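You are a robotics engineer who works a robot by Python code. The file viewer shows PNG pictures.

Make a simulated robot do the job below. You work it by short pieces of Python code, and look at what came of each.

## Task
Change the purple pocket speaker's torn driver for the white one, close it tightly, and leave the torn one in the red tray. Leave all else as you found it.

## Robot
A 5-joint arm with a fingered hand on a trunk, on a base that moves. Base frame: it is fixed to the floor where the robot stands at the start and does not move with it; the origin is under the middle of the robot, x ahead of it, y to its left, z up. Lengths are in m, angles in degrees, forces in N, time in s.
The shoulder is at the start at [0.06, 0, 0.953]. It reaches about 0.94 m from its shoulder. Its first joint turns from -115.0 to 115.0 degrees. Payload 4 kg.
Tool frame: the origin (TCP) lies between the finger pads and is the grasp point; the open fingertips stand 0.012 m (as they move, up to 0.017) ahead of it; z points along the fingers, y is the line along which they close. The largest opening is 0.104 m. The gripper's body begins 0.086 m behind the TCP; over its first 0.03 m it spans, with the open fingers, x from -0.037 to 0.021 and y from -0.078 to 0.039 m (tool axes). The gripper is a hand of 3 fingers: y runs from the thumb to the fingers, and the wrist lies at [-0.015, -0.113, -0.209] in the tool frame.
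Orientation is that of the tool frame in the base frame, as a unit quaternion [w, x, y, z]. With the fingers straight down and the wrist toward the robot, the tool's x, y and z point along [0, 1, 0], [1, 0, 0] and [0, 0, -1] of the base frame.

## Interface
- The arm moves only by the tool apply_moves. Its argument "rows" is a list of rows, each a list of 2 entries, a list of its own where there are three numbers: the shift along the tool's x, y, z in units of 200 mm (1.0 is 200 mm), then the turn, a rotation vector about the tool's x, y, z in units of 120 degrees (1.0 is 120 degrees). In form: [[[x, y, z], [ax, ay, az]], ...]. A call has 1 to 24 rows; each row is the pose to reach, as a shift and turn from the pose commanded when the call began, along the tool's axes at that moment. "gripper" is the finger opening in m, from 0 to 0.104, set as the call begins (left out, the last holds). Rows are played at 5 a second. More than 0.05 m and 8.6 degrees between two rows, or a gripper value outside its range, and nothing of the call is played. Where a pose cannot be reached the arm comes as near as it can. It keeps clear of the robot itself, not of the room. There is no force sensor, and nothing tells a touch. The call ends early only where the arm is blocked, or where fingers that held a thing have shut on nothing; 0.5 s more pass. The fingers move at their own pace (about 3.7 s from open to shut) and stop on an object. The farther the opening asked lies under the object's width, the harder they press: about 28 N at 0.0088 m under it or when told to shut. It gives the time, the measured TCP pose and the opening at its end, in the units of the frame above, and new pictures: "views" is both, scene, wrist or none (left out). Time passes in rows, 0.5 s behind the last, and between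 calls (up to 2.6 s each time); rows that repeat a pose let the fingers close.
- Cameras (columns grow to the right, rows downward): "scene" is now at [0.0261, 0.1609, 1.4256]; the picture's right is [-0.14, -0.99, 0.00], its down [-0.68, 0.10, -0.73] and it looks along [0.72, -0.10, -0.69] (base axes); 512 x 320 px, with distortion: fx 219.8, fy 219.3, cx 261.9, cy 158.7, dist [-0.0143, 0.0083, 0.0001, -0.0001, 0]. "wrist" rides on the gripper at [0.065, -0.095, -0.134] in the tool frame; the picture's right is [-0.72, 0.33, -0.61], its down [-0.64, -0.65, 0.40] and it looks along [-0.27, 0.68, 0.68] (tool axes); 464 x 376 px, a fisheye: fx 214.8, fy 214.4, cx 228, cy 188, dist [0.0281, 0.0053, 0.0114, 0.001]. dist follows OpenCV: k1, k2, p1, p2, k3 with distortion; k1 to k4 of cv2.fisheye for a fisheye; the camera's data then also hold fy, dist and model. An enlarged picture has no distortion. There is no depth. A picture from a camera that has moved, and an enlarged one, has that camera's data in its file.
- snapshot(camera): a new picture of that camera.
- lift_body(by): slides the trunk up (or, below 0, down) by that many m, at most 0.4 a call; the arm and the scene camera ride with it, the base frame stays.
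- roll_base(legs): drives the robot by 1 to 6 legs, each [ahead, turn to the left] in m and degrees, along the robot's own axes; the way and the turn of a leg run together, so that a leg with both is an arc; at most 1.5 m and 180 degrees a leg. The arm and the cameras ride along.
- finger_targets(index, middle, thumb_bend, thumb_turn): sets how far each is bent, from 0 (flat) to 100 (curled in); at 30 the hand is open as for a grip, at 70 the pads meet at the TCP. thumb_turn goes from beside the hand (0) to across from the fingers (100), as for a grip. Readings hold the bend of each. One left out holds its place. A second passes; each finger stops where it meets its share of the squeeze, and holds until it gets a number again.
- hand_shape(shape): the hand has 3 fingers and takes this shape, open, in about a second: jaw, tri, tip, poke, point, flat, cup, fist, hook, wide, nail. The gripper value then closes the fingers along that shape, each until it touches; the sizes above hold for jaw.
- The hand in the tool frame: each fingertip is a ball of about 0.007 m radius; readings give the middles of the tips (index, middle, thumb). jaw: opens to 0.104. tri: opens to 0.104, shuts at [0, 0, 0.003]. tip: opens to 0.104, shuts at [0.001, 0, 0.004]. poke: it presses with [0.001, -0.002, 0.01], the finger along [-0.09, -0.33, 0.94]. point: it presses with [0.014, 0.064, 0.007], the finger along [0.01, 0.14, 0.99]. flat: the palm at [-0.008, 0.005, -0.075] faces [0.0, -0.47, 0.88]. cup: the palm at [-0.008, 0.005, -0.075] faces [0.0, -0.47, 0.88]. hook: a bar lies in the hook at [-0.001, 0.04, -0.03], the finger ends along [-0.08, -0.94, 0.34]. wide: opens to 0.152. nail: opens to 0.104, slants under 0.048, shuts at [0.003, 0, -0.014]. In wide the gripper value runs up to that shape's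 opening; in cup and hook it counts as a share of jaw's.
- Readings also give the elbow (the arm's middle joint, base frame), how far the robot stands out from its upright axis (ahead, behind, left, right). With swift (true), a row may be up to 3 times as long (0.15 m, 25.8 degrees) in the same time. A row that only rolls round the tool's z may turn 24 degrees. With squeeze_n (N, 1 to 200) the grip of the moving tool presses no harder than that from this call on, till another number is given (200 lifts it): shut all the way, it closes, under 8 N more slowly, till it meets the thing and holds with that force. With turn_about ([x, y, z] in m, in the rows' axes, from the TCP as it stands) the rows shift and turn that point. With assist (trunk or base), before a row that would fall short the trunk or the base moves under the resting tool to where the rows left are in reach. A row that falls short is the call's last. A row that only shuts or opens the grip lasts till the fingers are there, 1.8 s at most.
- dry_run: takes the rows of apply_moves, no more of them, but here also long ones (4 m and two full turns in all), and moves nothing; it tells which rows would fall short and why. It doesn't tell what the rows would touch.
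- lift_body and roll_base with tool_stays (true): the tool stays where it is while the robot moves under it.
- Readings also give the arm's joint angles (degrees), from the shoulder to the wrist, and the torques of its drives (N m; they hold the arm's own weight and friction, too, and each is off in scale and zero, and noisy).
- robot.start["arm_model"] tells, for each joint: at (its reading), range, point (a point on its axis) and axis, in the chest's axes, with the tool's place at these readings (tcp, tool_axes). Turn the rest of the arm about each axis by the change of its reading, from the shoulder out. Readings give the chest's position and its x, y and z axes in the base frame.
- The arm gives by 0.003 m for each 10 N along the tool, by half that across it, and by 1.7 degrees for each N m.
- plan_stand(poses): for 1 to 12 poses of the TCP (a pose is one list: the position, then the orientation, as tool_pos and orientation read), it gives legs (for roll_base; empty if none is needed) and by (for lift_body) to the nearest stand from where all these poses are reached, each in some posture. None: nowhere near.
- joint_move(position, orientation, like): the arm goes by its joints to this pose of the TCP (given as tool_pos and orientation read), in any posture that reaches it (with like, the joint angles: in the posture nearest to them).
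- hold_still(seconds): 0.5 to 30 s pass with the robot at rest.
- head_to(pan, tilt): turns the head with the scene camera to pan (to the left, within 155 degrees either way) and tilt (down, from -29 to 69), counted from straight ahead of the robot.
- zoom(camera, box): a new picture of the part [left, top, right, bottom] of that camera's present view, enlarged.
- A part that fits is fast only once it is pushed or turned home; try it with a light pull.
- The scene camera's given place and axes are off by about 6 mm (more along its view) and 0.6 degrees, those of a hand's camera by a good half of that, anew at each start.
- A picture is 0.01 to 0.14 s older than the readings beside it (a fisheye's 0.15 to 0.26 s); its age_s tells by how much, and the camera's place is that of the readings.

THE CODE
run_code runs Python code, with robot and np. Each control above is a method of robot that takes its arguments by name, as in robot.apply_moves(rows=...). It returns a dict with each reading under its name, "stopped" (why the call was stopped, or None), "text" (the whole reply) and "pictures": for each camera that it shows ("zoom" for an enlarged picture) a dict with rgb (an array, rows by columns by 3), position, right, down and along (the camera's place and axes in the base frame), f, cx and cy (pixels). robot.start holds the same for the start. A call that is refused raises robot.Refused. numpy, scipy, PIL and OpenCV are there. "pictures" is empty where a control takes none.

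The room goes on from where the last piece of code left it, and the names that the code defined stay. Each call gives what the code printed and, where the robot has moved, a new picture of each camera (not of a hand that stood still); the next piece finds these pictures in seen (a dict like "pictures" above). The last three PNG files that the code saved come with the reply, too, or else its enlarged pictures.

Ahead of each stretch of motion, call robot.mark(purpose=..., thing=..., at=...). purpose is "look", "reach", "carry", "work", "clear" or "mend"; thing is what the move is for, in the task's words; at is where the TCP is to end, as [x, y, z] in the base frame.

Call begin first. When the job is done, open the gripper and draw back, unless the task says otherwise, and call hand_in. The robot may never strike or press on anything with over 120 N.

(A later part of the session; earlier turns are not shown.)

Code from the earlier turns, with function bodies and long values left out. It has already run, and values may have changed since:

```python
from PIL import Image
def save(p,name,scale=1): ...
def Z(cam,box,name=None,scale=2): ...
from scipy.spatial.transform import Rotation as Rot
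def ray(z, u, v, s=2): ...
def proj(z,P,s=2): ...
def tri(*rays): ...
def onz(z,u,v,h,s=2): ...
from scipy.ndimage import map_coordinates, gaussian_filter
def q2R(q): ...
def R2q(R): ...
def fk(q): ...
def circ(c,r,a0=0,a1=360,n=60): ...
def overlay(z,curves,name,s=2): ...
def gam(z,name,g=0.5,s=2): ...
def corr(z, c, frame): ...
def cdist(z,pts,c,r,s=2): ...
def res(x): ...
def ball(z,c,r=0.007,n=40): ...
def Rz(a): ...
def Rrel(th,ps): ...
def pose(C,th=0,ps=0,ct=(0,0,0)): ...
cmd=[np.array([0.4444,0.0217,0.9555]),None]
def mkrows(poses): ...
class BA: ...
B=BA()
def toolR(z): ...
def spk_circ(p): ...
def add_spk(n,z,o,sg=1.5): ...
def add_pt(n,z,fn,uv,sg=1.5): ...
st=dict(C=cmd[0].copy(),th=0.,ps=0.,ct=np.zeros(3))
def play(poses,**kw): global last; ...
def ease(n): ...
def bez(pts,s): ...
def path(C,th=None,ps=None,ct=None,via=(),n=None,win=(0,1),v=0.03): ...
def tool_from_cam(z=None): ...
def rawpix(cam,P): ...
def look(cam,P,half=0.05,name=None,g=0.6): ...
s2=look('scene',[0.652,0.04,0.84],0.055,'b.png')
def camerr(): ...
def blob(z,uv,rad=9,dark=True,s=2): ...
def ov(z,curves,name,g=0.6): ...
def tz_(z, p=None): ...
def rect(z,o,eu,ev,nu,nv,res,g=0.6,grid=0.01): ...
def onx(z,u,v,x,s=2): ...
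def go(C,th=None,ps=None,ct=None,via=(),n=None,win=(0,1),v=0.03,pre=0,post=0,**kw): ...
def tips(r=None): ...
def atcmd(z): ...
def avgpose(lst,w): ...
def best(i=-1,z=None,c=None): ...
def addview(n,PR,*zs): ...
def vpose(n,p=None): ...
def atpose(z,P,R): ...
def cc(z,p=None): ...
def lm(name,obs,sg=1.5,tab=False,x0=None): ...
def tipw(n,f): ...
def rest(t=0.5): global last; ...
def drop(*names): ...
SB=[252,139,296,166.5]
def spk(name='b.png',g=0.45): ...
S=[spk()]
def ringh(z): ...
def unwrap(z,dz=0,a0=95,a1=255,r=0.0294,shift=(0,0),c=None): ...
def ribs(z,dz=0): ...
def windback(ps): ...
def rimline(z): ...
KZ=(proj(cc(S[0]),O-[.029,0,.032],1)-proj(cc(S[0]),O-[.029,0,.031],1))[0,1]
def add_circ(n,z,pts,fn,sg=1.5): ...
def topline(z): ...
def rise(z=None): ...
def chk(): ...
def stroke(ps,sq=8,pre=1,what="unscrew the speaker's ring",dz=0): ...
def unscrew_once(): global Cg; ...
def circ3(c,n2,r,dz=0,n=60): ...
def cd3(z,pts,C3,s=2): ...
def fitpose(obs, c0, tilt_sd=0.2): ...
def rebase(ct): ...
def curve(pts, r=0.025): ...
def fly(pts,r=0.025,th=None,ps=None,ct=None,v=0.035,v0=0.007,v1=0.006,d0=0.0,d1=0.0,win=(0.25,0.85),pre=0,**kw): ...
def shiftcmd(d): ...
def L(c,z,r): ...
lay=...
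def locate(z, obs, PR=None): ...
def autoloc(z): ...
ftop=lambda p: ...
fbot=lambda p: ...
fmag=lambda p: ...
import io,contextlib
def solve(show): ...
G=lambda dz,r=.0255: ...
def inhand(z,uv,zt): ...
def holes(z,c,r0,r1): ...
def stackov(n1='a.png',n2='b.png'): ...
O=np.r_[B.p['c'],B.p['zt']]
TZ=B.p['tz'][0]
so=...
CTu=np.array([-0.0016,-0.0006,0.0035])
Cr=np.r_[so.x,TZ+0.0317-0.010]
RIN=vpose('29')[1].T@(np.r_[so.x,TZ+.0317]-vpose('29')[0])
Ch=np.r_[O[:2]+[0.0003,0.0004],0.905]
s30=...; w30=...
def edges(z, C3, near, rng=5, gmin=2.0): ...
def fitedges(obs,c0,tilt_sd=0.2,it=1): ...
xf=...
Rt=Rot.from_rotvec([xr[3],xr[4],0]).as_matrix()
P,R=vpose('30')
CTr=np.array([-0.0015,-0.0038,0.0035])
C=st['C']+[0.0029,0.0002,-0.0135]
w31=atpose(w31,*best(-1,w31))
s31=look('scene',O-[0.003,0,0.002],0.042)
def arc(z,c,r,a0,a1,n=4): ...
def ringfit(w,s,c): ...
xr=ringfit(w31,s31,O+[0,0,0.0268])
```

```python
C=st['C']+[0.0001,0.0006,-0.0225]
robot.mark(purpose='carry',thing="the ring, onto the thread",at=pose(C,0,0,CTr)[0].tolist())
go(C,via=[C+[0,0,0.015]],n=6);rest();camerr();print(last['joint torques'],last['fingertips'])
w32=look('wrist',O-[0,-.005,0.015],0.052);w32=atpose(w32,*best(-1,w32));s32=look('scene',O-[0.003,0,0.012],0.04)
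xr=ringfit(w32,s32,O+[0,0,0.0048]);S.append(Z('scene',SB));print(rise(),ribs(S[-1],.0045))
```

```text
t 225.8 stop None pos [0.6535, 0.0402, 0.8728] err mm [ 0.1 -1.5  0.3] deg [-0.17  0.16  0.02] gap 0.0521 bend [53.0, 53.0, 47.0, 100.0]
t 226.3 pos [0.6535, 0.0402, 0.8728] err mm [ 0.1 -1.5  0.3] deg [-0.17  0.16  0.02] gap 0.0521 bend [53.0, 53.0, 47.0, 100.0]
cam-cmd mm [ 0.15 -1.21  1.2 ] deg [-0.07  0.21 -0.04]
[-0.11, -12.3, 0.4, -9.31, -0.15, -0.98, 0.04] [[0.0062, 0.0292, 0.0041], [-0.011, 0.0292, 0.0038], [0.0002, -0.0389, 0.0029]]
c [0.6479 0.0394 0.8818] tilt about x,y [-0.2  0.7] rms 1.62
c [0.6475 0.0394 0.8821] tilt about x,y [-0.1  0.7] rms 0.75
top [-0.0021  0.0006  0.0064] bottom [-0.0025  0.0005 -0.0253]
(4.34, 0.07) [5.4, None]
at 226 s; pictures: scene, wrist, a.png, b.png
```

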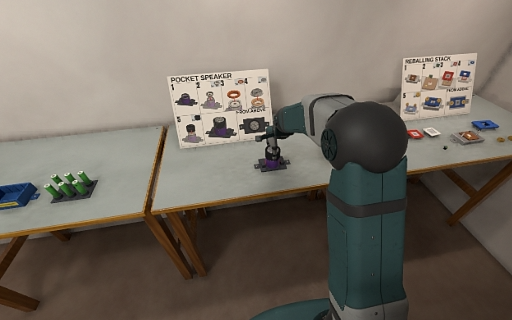

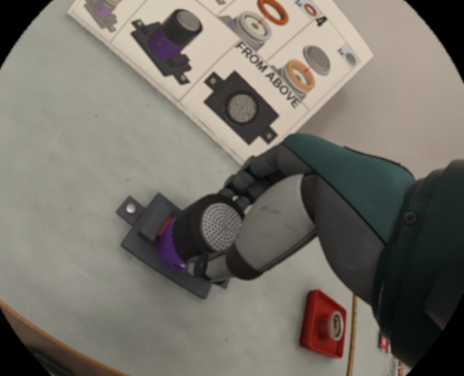

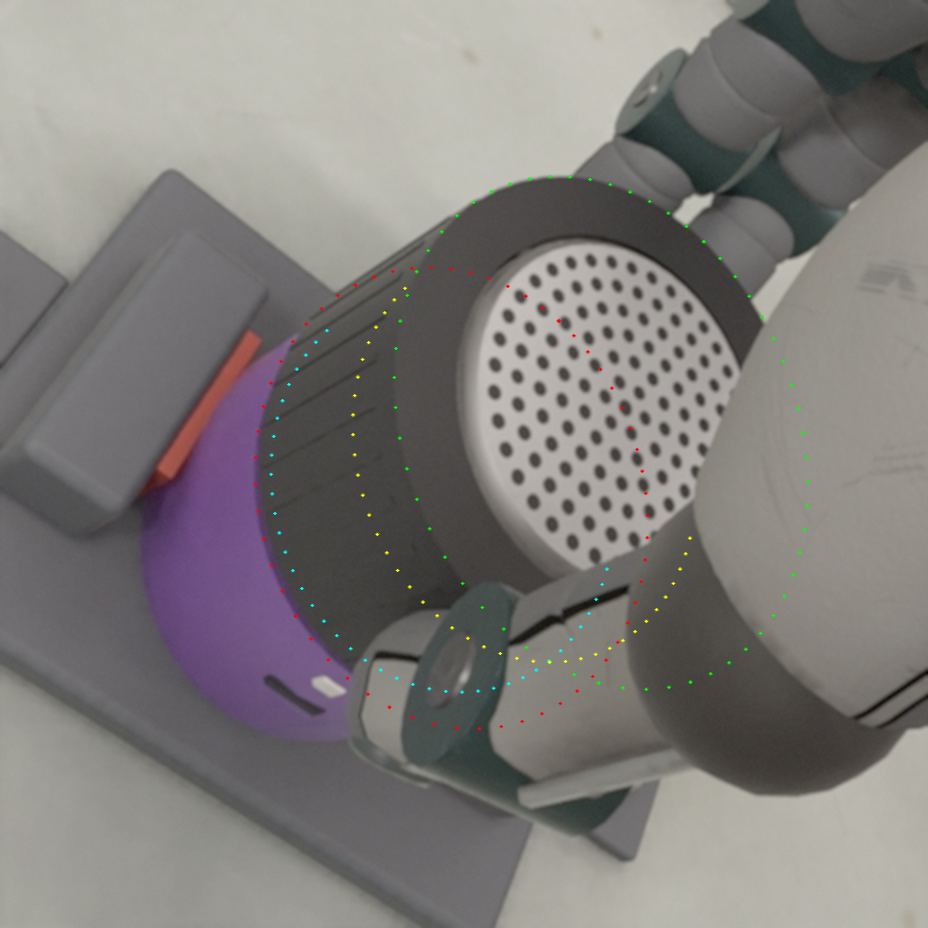

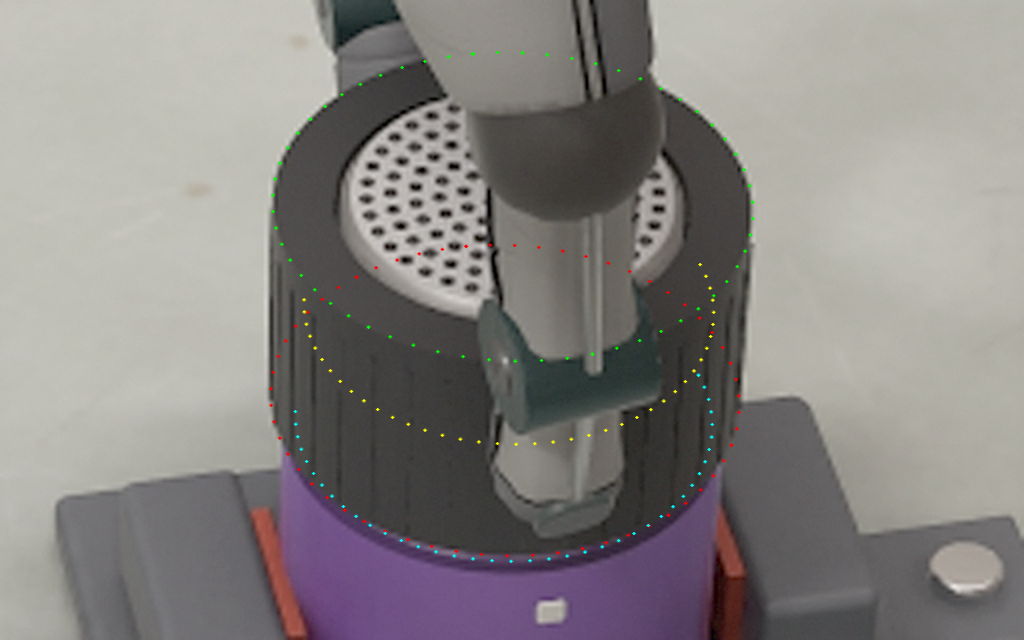

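```python
C=st['C']+[0,-0.0004,-0.0014]
robot.mark(purpose='work',thing="screw the ring onto the speaker",at=pose(C,0,-20,CTr)[0].tolist())
go(C,ps=-20,via=[C,C],n=7,win=(0.1,1));camerr();chk()
look('wrist',O,0.055,'a.png');
```

```text
t 228.2 stop None pos [0.6535, 0.0384, 0.8726] err mm [ 0.  -0.5  1.2] deg [-0.02 -0.05  0.02] gap 0.0518 bend [53.0, 53.0, 47.0, 100.0]
cam-cmd mm [ 0.32 -0.69  1.04] deg [-0.1   0.06  0.01]
   rise (4.32, 4.04) ribs [4.4, 2.9] tq [0.18, -11.14, 0.35, -8.3, -0.13, -0.46, 0.0]
at 228 s; pictures: scene, wrist, b.png, a.png
```

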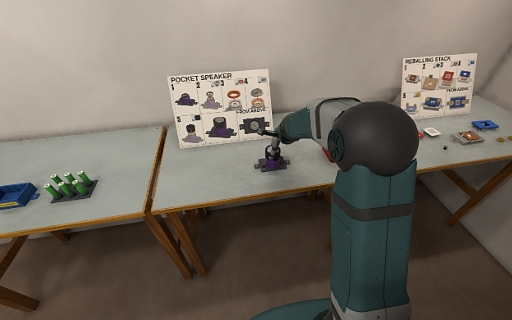

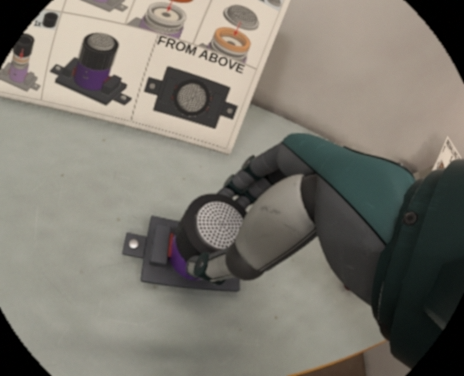

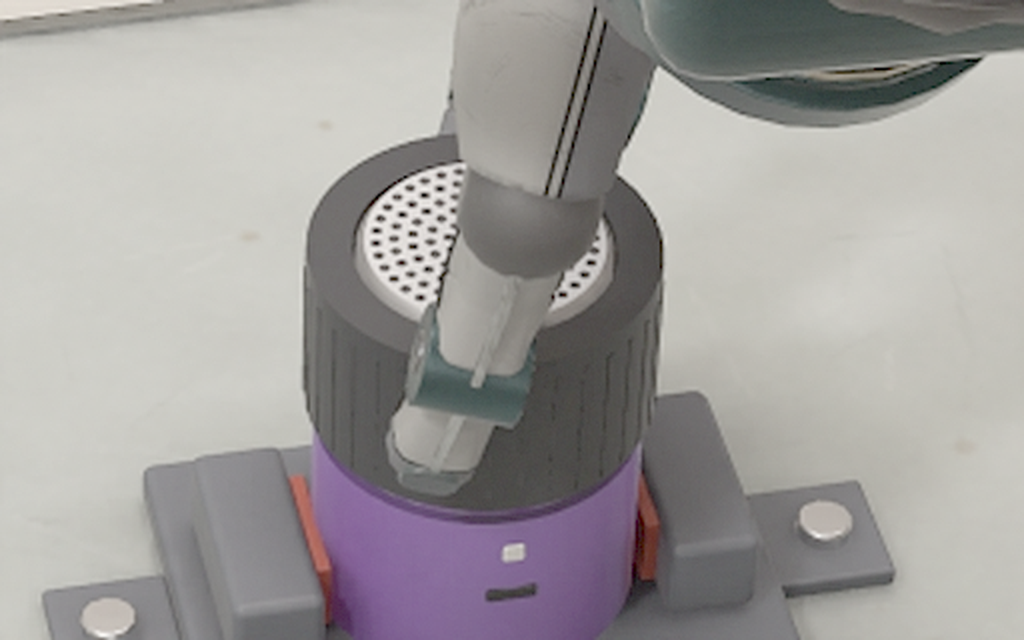

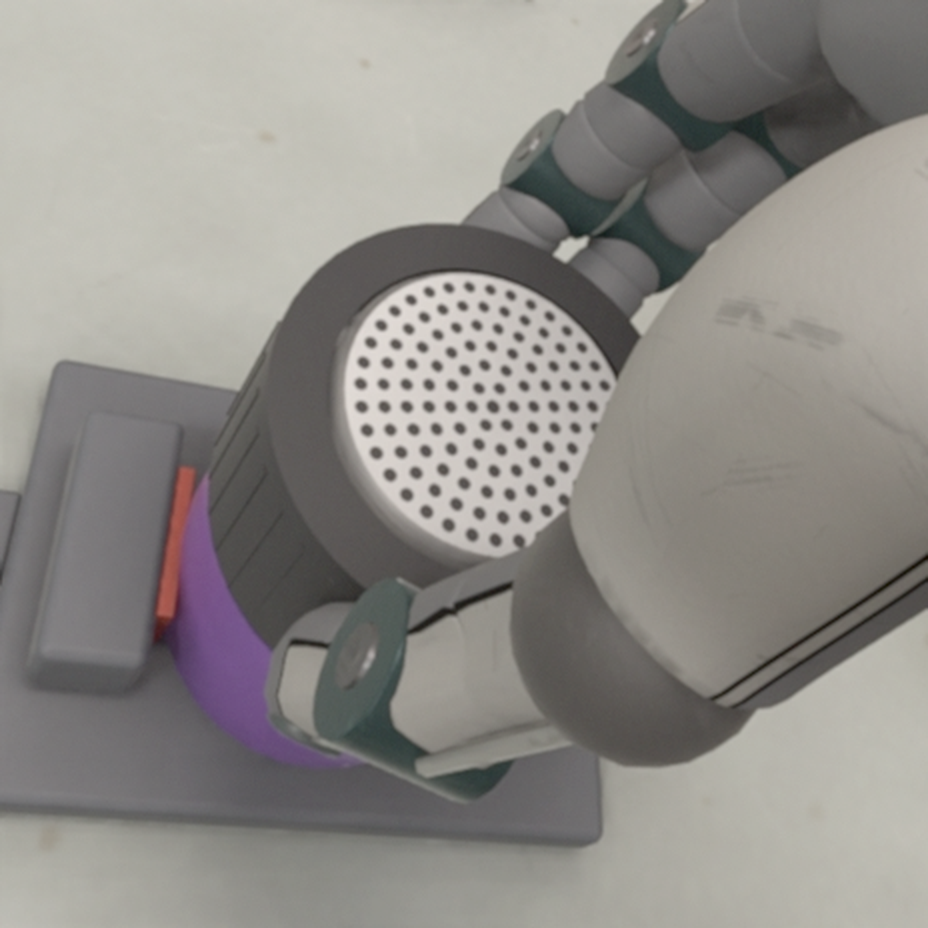

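```python
DB=np.arange(-80,-48,1)
def backline(z):
    led=blob(z,(514,552),17,False);sh=(led+.5)/2-.5
    g=z['rgb'].astype(float).mean(2);out=[]
    for du in DB:
        vs=np.arange(-225,-160,0.25);p=map_coordinates(g,[sh[1]+vs,np.full_like(vs,sh[0]+du)],order=1)
        i=np.argmax(p<p[:8].mean()*0.6);d=-np.gradient(gaussian_filter(p,2));a=slice(max(0,i-8),i+8);out.append((vs[a]@d[a])/d[a].sum())
    return -np.array(out)/KZ/1.065
BL0=backline(S[0])
def rise2(z=None): d=backline(z or S[-1])-BL0; return round(float(np.median(d)),2),round(float(np.std(d)),2)
print(rise2(S[3]),rise2())
hcur=4.3
Cg=np.array([0.6496,0.0393,0.8580+hcur/1000])
windback(35)
W="screw the ring onto the speaker"
stroke(0,what=W,dz=-0.0003);h,sp=rise()
if sp<0.25 and h<4.35:
    stroke(-35,pre=0,what=W,dz=-0.0004);print(rise2())
look('wrist',Cg,0.055,'a.png');
```

```text
(0.23, 0.07) (4.16, 0.04)
t 231.9 stop None pos [0.65, 0.0416, 0.8652] err mm [ 0.6 -0.5 -0.2] deg [ 0.08 -0.25  0.07] gap 0.0763 bend [41.0, 42.0, 41.0, 99.0]
t 235.2 stop None pos [0.6514, 0.0415, 0.8659] err mm [0.  0.8 0.3] deg [-0.06 -0.61 -0.08] gap 0.0559 bend [49.0, 50.0, 48.0, 99.0]
   rise (4.22, 0.07) ribs [6.3, 5.1] tq [1.61, -15.56, 0.59, -10.16, -0.08, -0.09, -0.02]
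t 237.3 stop None pos [0.6512, 0.0369, 0.8659] err mm [-0.1 -1.5  0.2] deg [-0.12 -0.42  0.23] gap 0.0559 bend [50.0, 50.0, 48.0, 100.0]
   rise (-5.59, 7.75) ribs [None, 3.5] tq [2.77, -14.59, 0.43, -9.3, -0.16, -0.37, 0.02]
(3.95, 0.06)
at 237 s; pictures: scene, wrist, b.png, a.png
```

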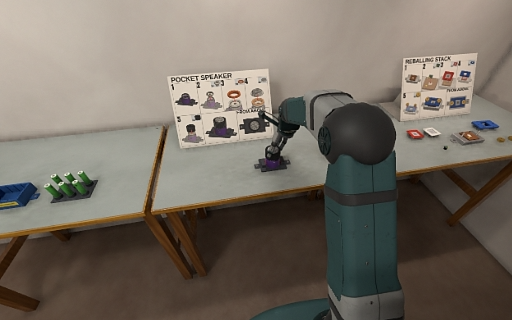

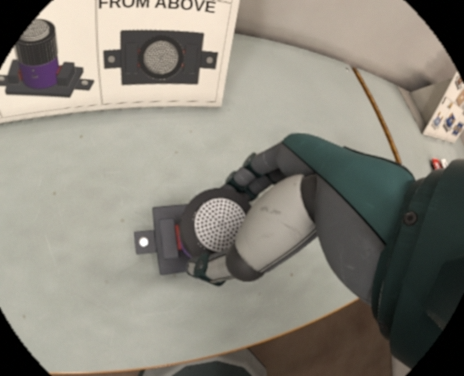

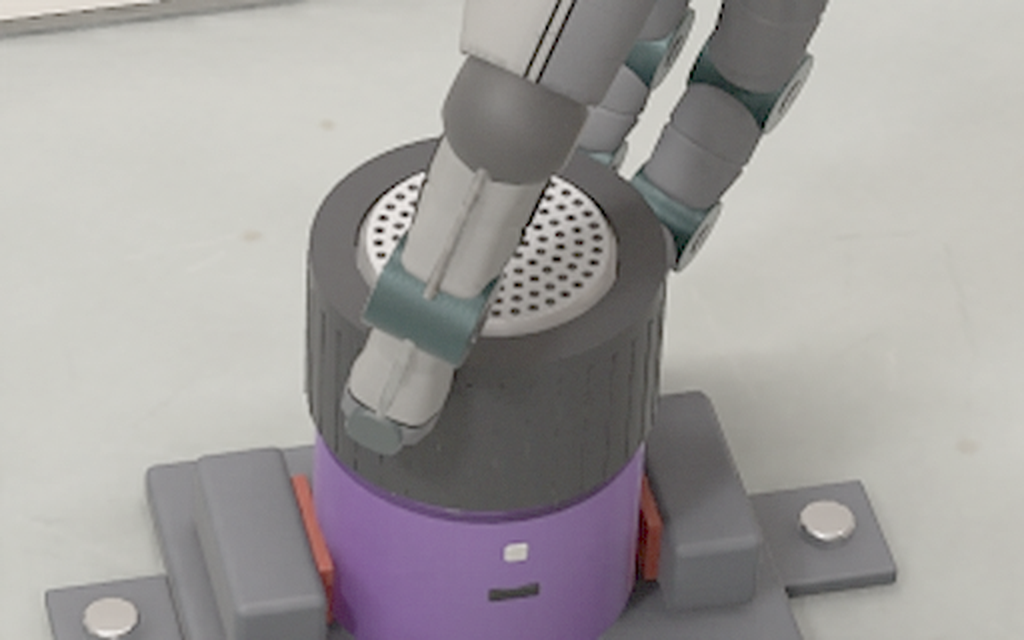

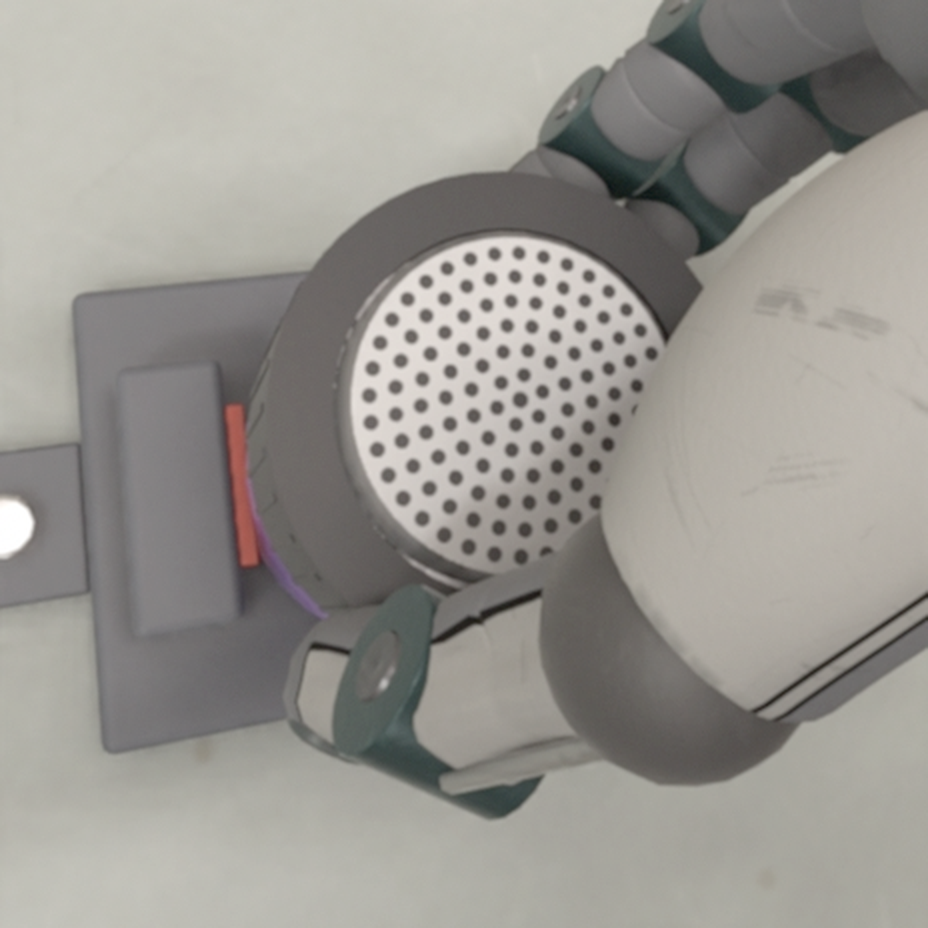

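```python
def chk():
    S.append(spk());h=rise2();print('   rise',h,'ribs',ribs(S[-1],h[0]/1000),'tq',last['joint torques'])
def screw_once(a=40,sq=8):
    global Cg
    h0=rise2()[0];Cg=np.array([0.6496,0.0393,0.8578+h0/1000])
    windback(a);stroke(-a,sq=sq,what=W,dz=-0.0001);h1,sp=rise2()
    if last['stopped'] or not(0.2<h0-h1<0.47 and sp<0.2): print('CHANGE');return False
    return True
for i in range(4):
    if not screw_once(): break
look('wrist',Cg,0.055,'a.png');
```

```text
t 241.7 stop None pos [0.6497, 0.0428, 0.8644] err mm [ 0.8  0.6 -0.3] deg [-0.02  0.24  0.15] gap 0.0746 bend [41.0, 41.0, 41.0, 99.0]
t 246.8 stop None pos [0.6528, 0.0359, 0.8658] err mm [ 1.8 -2.1  0.4] deg [-0.19 -0.56 -0.02] gap 0.0563 bend [51.0, 50.0, 47.0, 100.0]
   rise (3.65, 0.07) ribs [None, 3.3] tq [3.25, -13.33, 0.3, -8.52, -0.1, 0.51, -0.07]
t 251.5 stop None pos [0.6495, 0.0414, 0.8648] err mm [ 0.6 -0.8  0.4] deg [ 0.03 -0.06  0.  ] gap 0.0736 bend [42.0, 41.0, 42.0, 99.0]
t 256.6 stop None pos [0.6514, 0.0351, 0.8658] err mm [ 0.4 -2.9  0.7] deg [-0.29 -0.61 -0.03] gap 0.0574 bend [50.0, 50.0, 47.0, 100.0]
   rise (3.29, 0.07) ribs [None, 1.3] tq [1.88, -13.61, 0.15, -8.87, -0.13, -0.15, 0.07]
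t 261.3 stop None pos [0.6482, 0.0424, 0.8644] err mm [-0.7  0.2  0.3] deg [-0.05  0.11  0.07] gap 0.0764 bend [41.0, 41.0, 40.0, 99.0]
t 266.3 stop None pos [0.6527, 0.0379, 0.8655] err mm [ 1.7 -0.1  0.7] deg [-0.13 -0.42  0.01] gap 0.0575 bend [50.0, 50.0, 46.0, 99.0]
   rise (2.98, 0.06) ribs [None, 0.4] tq [2.43, -12.71, 0.35, -7.59, -0.13, 0.55, -0.12]
t 271.0 stop None pos [0.6498, 0.0411, 0.8642] err mm [ 0.9 -1.1  0.4] deg [ 0.1  -0.2   0.04] gap 0.0748 bend [41.0, 42.0, 41.0, 99.0]
t 276.1 stop None pos [0.6512, 0.0356, 0.8645] err mm [ 0.2 -2.4  0. ] deg [-0.08 -0.49 -0.11] gap 0.0564 bend [50.0, 49.0, 48.0, 99.0]
   rise (2.66, 0.05) ribs [None, 8.4] tq [4.21, -14.47, 0.31, -9.93, -0.13, -0.57, 0.04]
at 276 s; pictures: scene, wrist, b.png, a.png
```

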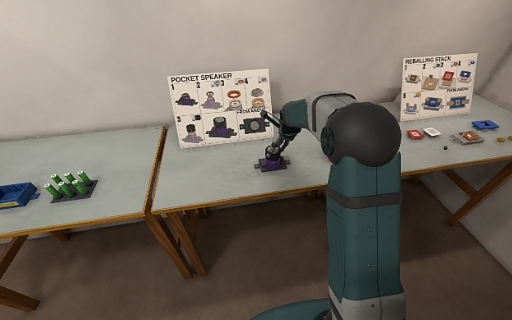

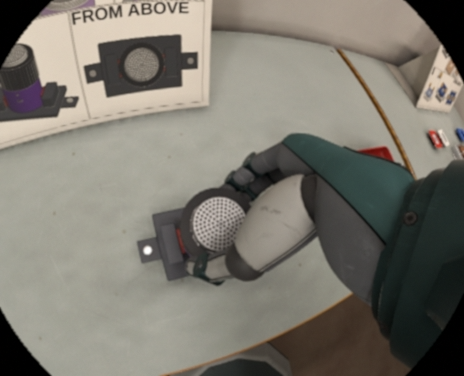

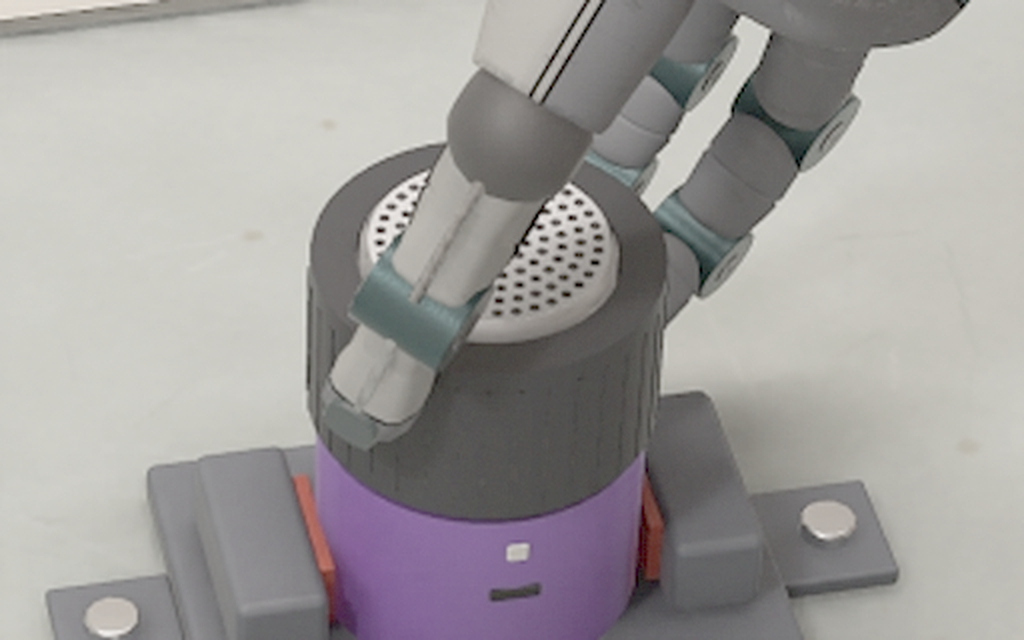

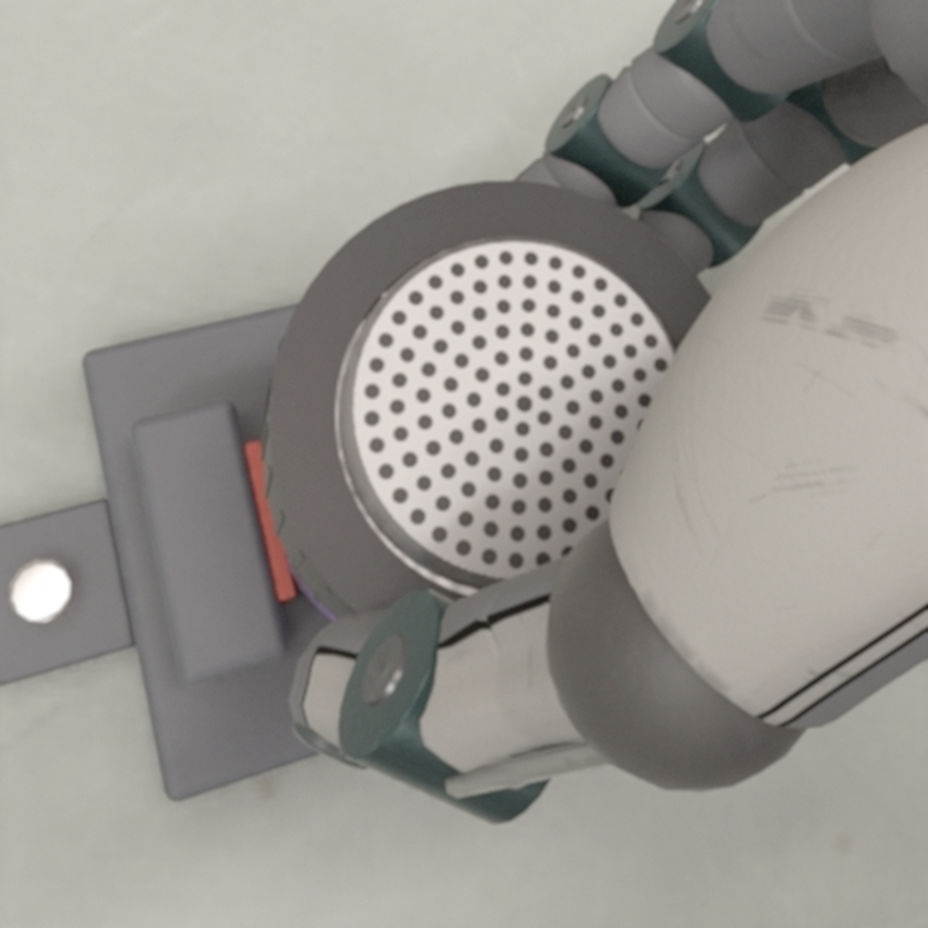

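```python
CTR=np.array([-0.0013,0.0001,0.0058])
def screw_once(a=40,sq=8):
    global Cg
    h0=rise2()[0];Cg=np.array([0.6496,0.0389,0.8560+h0/1000])
    windback(a);stroke(-a,sq=sq,what=W,dz=0.0002);h1,sp=rise2()
    if last['stopped'] or not(0.2<h0-h1<0.47 and sp<0.2): print('CHANGE');return False
    return True
for i in range(7):
    if not screw_once() or rise2()[0]<0.45: break
look('wrist',Cg,0.055,'a.png');
```

```text
t 280.8 stop None pos [0.6473, 0.0411, 0.864] err mm [-1.2 -1.1  0.5] deg [-0.01  0.21  0.04] gap 0.0746 bend [41.0, 41.0, 41.0, 99.0]
t 285.7 stop None pos [0.6526, 0.0367, 0.8653] err mm [ 1.9 -0.5  0.9] deg [-0.14 -0.44  0.2 ] gap 0.0561 bend [50.0, 49.0, 48.0, 100.0]
   rise (2.34, 0.07) ribs [None, 2.1] tq [4.7, -13.68, 0.29, -9.23, -0.1, 0.0, 0.02]
t 290.3 stop None pos [0.6474, 0.0425, 0.8636] err mm [-1.1  0.3  0.5] deg [ 0.01 -0.01  0.2 ] gap 0.0751 bend [42.0, 42.0, 41.0, 99.0]
t 295.0 stop None pos [0.6515, 0.0363, 0.8643] err mm [ 0.8 -0.9  0.2] deg [-0.22 -0.52  0.34] gap 0.0561 bend [50.0, 50.0, 48.0, 99.0]
   rise (2.04, 0.05) ribs [None, 9.5] tq [5.08, -13.89, 0.37, -9.27, -0.11, 0.07, -0.15]
t 299.5 stop None pos [0.6473, 0.0427, 0.8641] err mm [-1.2  0.5  1.3] deg [-0.06 -0.24  0.15] gap 0.0745 bend [42.0, 42.0, 41.0, 99.0]
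t 304.4 stop None pos [0.6505, 0.0361, 0.8636] err mm [-0.2 -1.1 -0.2] deg [-0.06 -0.24  0.03] gap 0.0585 bend [49.0, 49.0, 46.0, 99.0]
   rise (1.68, 0.08) ribs [None, None] tq [3.68, -12.77, 0.34, -7.72, -0.1, -0.1, -0.02]
t 309.1 stop None pos [0.6485, 0.0431, 0.8634] err mm [-0.   0.9  0.9] deg [ 0.02 -0.04  0.1 ] gap 0.077 bend [41.0, 42.0, 39.0, 99.0]
t 314.4 stop None pos [0.6513, 0.0358, 0.8644] err mm [ 0.6 -1.4  0.9] deg [-0.09 -0.46 -0.18] gap 0.0578 bend [50.0, 50.0, 46.0, 100.0]
   rise (1.4, 0.03) ribs [None, 4.4] tq [2.53, -13.03, 0.35, -8.6, -0.1, 0.01, -0.07]
t 319.1 stop None pos [0.6495, 0.0414, 0.8633] err mm [ 1.  -0.8  1.1] deg [ 0.   -0.07 -0.04] gap 0.076 bend [41.0, 41.0, 40.0, 99.0]
t 324.2 stop None pos [0.6518, 0.0352, 0.8637] err mm [ 1.1 -2.   0.5] deg [-0.08 -0.49 -0.03] gap 0.0576 bend [51.0, 50.0, 46.0, 99.0]
   rise (1.07, 0.08) ribs [None, 5.3] tq [3.77, -12.75, 0.3, -7.95, -0.13, 0.35, -0.06]
t 328.9 stop None pos [0.6484, 0.0416, 0.8627] err mm [-0.1 -0.6  0.8] deg [ 0.04  0.03 -0.07] gap 0.0743 bend [42.0, 42.0, 41.0, 99.0]
t 333.9 stop None pos [0.6527, 0.0363, 0.8634] err mm [ 2.  -0.9  0.5] deg [-0.03 -0.6  -0.06] gap 0.0571 bend [50.0, 50.0, 47.0, 100.0]
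   rise (0.72, 0.06) ribs [None, 5.2] tq [2.54, -12.63, 0.19, -8.02, -0.12, 0.39, -0.07]
t 338.6 stop None pos [0.6486, 0.0419, 0.8626] err mm [ 0.1 -0.3  1.1] deg [-0.01  0.15 -0.21] gap 0.0758 bend [41.0, 41.0, 40.0, 99.0]
t 343.9 stop None pos [0.6511, 0.0365, 0.8616] err mm [ 0.4 -0.7 -0.9] deg [-0.04 -0.31 -0.14] gap 0.0575 bend [50.0, 50.0, 46.0, 100.0]
   rise (0.43, 0.07) ribs [None, 3.2] tq [3.22, -12.98, 0.43, -8.96, -0.12, -0.02, 0.02]
at 344 s; pictures: scene, wrist, b.png, a.png
```

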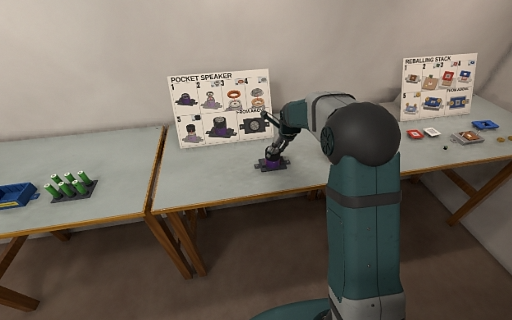

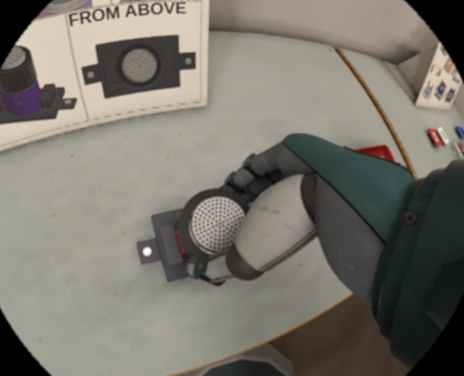

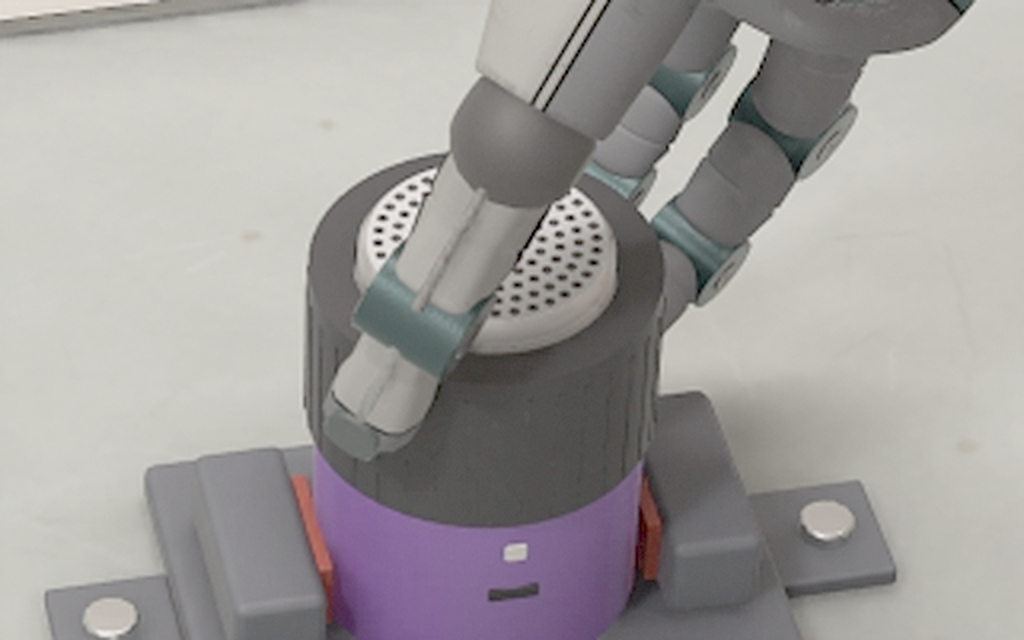

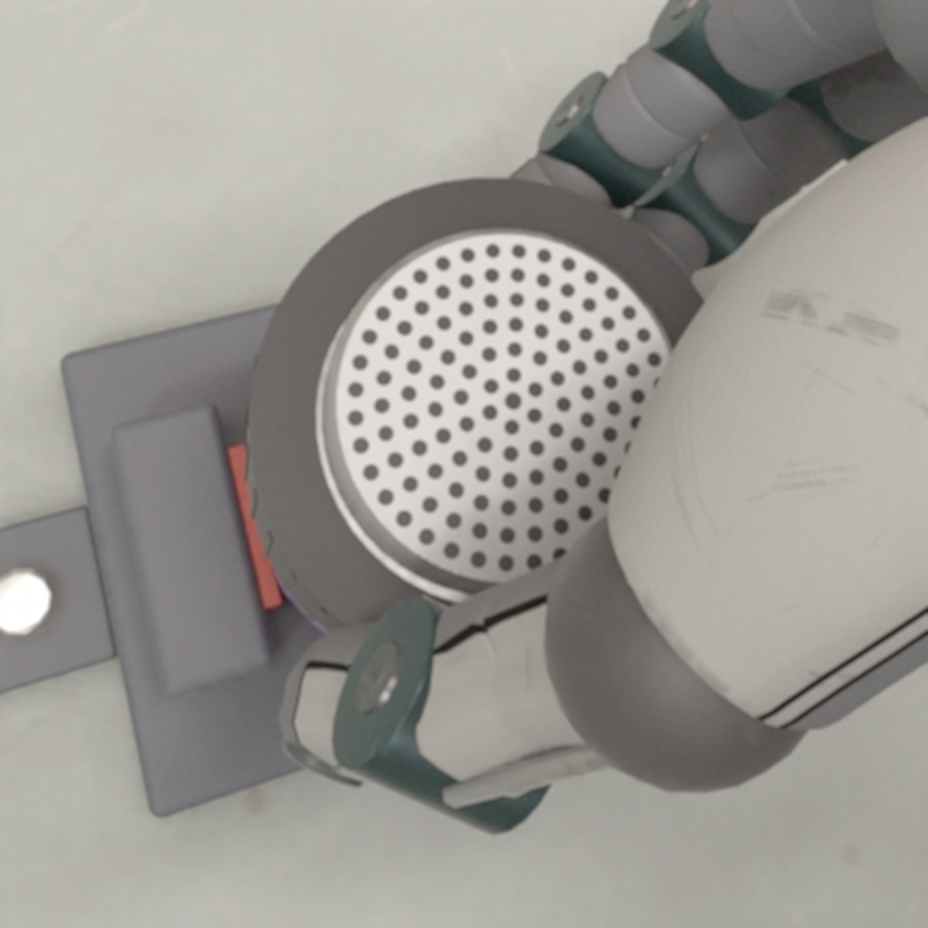

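```python
screw_once(38,12)
look('wrist',Cg,0.055,'a.png');
```

```text
t 348.6 stop None pos [0.6487, 0.0418, 0.8608] err mm [-0.1 -0.4 -0.5] deg [-0.04  0.05 -0.31] gap 0.0767 bend [42.0, 41.0, 40.0, 99.0]
t 353.5 stop None pos [0.6524, 0.0361, 0.8625] err mm [ 1.6 -1.2  0.3] deg [-0.16 -0.64  0.2 ] gap 0.0549 bend [51.0, 50.0, 48.0, 99.0]
   rise (0.09, 0.06) ribs [None, 5.4] tq [5.5, -12.7, 0.5, -7.06, -0.1, 0.91, -0.14]
at 354 s; pictures: scene, wrist, b.png, a.png
```

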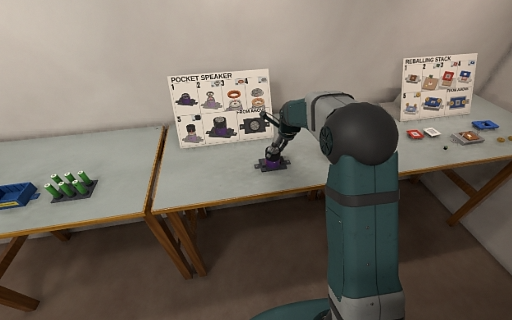

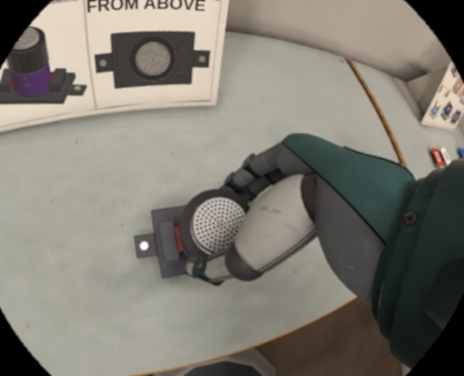

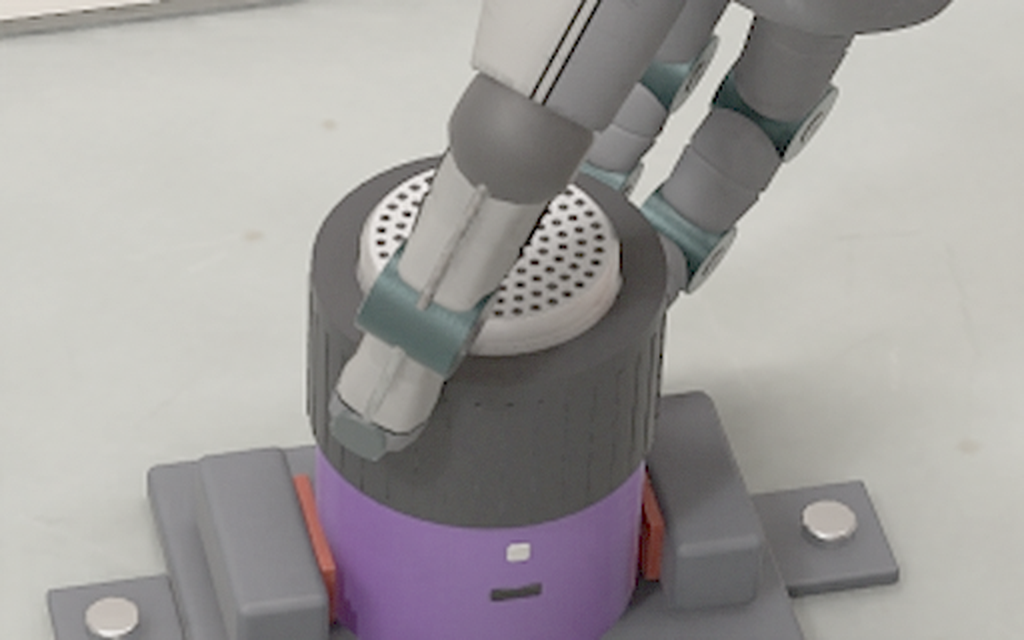

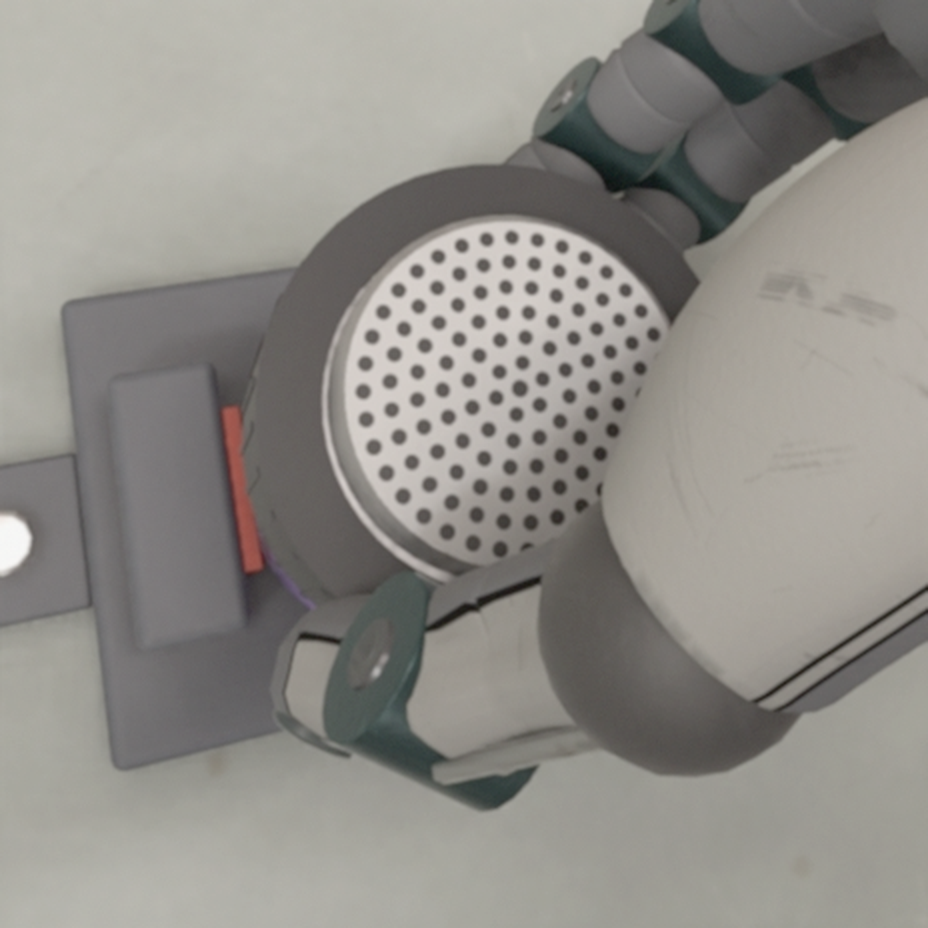

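```python
CTR=np.array([-0.0013,-0.0003,0.0045]);TH=18
Cg=np.array([0.6496,0.0390,0.8582])
windback(22)
def chk():
    S.append(spk());print('   ps',st['ps'],'rise',rise(),rise2(),'ribs',ribs(S[-1],0),'tq',last['joint torques'],last['fingertips'])
chk()
W2="tighten the speaker's ring"
stroke(5,sq=22,what=W2)
stroke(-2,pre=0,what=W2)
print('orig',ribs(s2),ribs(S[0]))
look('wrist',Cg,0.055,'a.png');
```

```text
t 357.5 stop None pos [0.6503, 0.0415, 0.8614] err mm [ 0.2 -0.  -0.7] deg [-0.01 -0.01  0.09] gap 0.0759 bend [41.0, 42.0, 41.0, 99.0]
   ps 22 rise (0.05, 0.04) (0.13, 5.47) ribs [6.8, None] tq [-0.43, -15.12, 0.34, -10.15, -0.07, -0.71, -0.04] [[0.0066, 0.0455, 0.0046], [-0.0105, 0.0439, 0.0038], [0.0001, -0.0446, 0.0037]]
t 359.9 stop None pos [0.6518, 0.0405, 0.8628] err mm [ 0.8 -0.2  0.5] deg [-0.03 -0.48  0.15] gap 0.0514 bend [50.0, 51.0, 51.0, 99.0]
   ps 5 rise (0.03, 0.06) (3.04, 4.56) ribs [6.7, 5.6] tq [0.97, -14.63, 0.52, -11.05, -0.1, -0.97, 0.07] [[0.0063, 0.034, 0.0046], [-0.0128, 0.0333, 0.0036], [0.0021, -0.0361, 0.0032]]
t 360.6 stop None pos [0.65, 0.0424, 0.8612] err mm [-1.3  2.2 -1.2] deg [-0.03 -0.76  0.49] gap 0.0516 bend [50.0, 50.0, 51.0, 100.0]
   ps -2 rise (0.07, 0.69) (2.79, 1.86) ribs [4.2, None] tq [3.63, -14.75, 0.39, -11.35, -0.09, -1.18, 0.05] [[0.006, 0.0337, 0.0043], [-0.0104, 0.0336, 0.003], [-0.0022, -0.0364, 0.0032]]
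orig [2.9, 1.6] [None, 1.8]
at 361 s; pictures: scene, wrist, b.png, a.png
```

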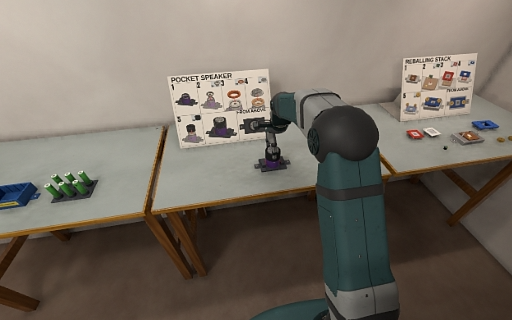

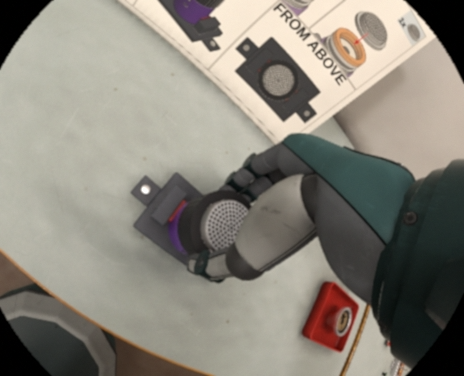

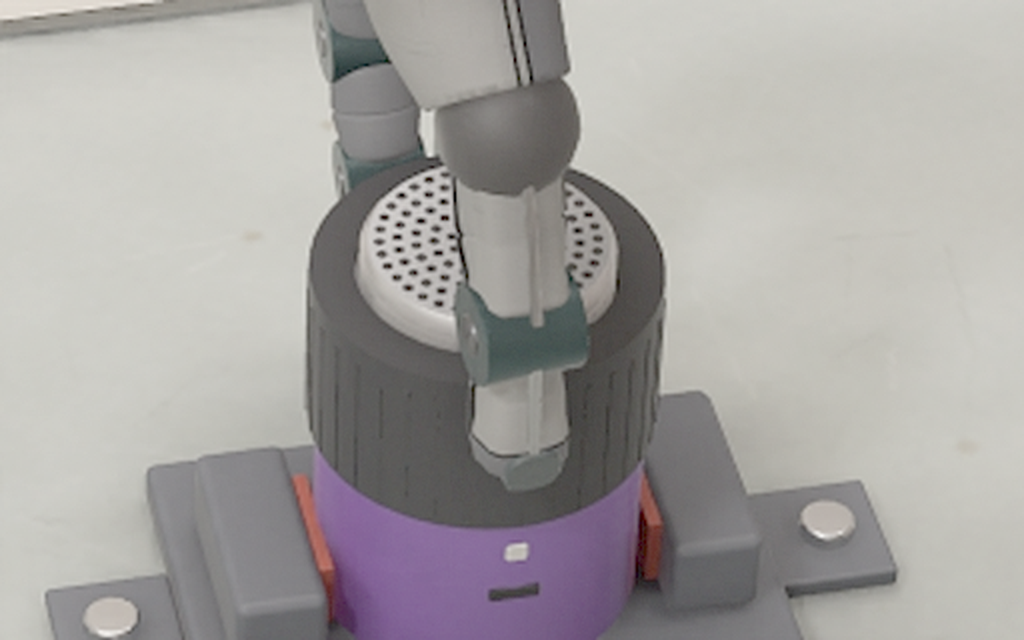

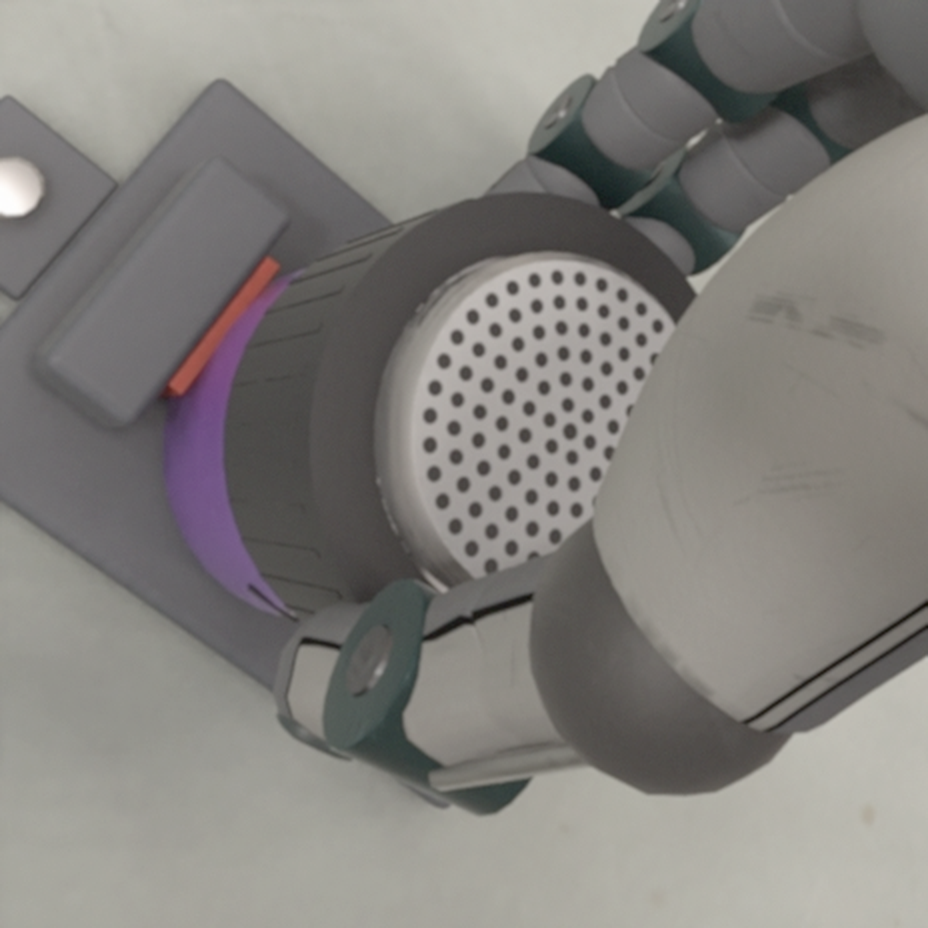

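```python
def ribs2():
    z=Z('scene',[260,148,286,164.25]);return ribs(z,0)
rest();chk();print(ribs2())
robot.mark(purpose='work',thing=W2,at=pose(Cg,TH,-9,CTR)[0].tolist())
go(Cg,ps=-9,n=3);rest();camerr();chk();print(ribs2())
look('wrist',Cg,0.055,'a.png');
Image.fromarray(np.vstack([unwrap(z) for z in(s2,S[-5],S[-4],S[-2],S[-1])])).save('c.png')
```

```text
t 361.1 pos [0.6502, 0.0423, 0.8611] err mm [-1.1  2.1 -1.3] deg [-0.03 -0.76  0.49] gap 0.0516 bend [50.0, 50.0, 51.0, 100.0]
   ps -2 rise (0.08, 0.67) (2.48, 1.68) ribs [3.9, 2.8] tq [3.58, -14.5, 0.17, -11.23, -0.08, -1.02, 0.07] [[0.006, 0.0337, 0.0043], [-0.0104, 0.0336, 0.003], [-0.0008, -0.0355, 0.0031]]
[4.5, None]
t 362.3 stop None pos [0.6531, 0.0412, 0.8621] err mm [ 1.7  1.4 -0.4] deg [-0.13 -0.58  0.49] gap 0.0518 bend [50.0, 51.0, 49.0, 100.0]
t 362.8 pos [0.6531, 0.0409, 0.862] err mm [ 1.7  1.1 -0.5] deg [-0.13 -0.58  0.49] gap 0.0522 bend [50.0, 51.0, 50.0, 100.0]
cam-cmd mm [ 0.39  0.45 -0.25] deg [-0.16 -0.66  0.45]
   ps -9 rise (0.1, 5.0) (1.26, 1.82) ribs [5.9, 4.7] tq [2.98, -15.23, 0.43, -10.15, -0.15, -0.71, 0.16] [[0.0068, 0.033, 0.0035], [-0.0104, 0.0336, 0.003], [-0.0003, -0.0372, 0.0033]]
[6.2, 5.4]
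at 363 s; pictures: scene, wrist, b.png, a.png, c.png
```

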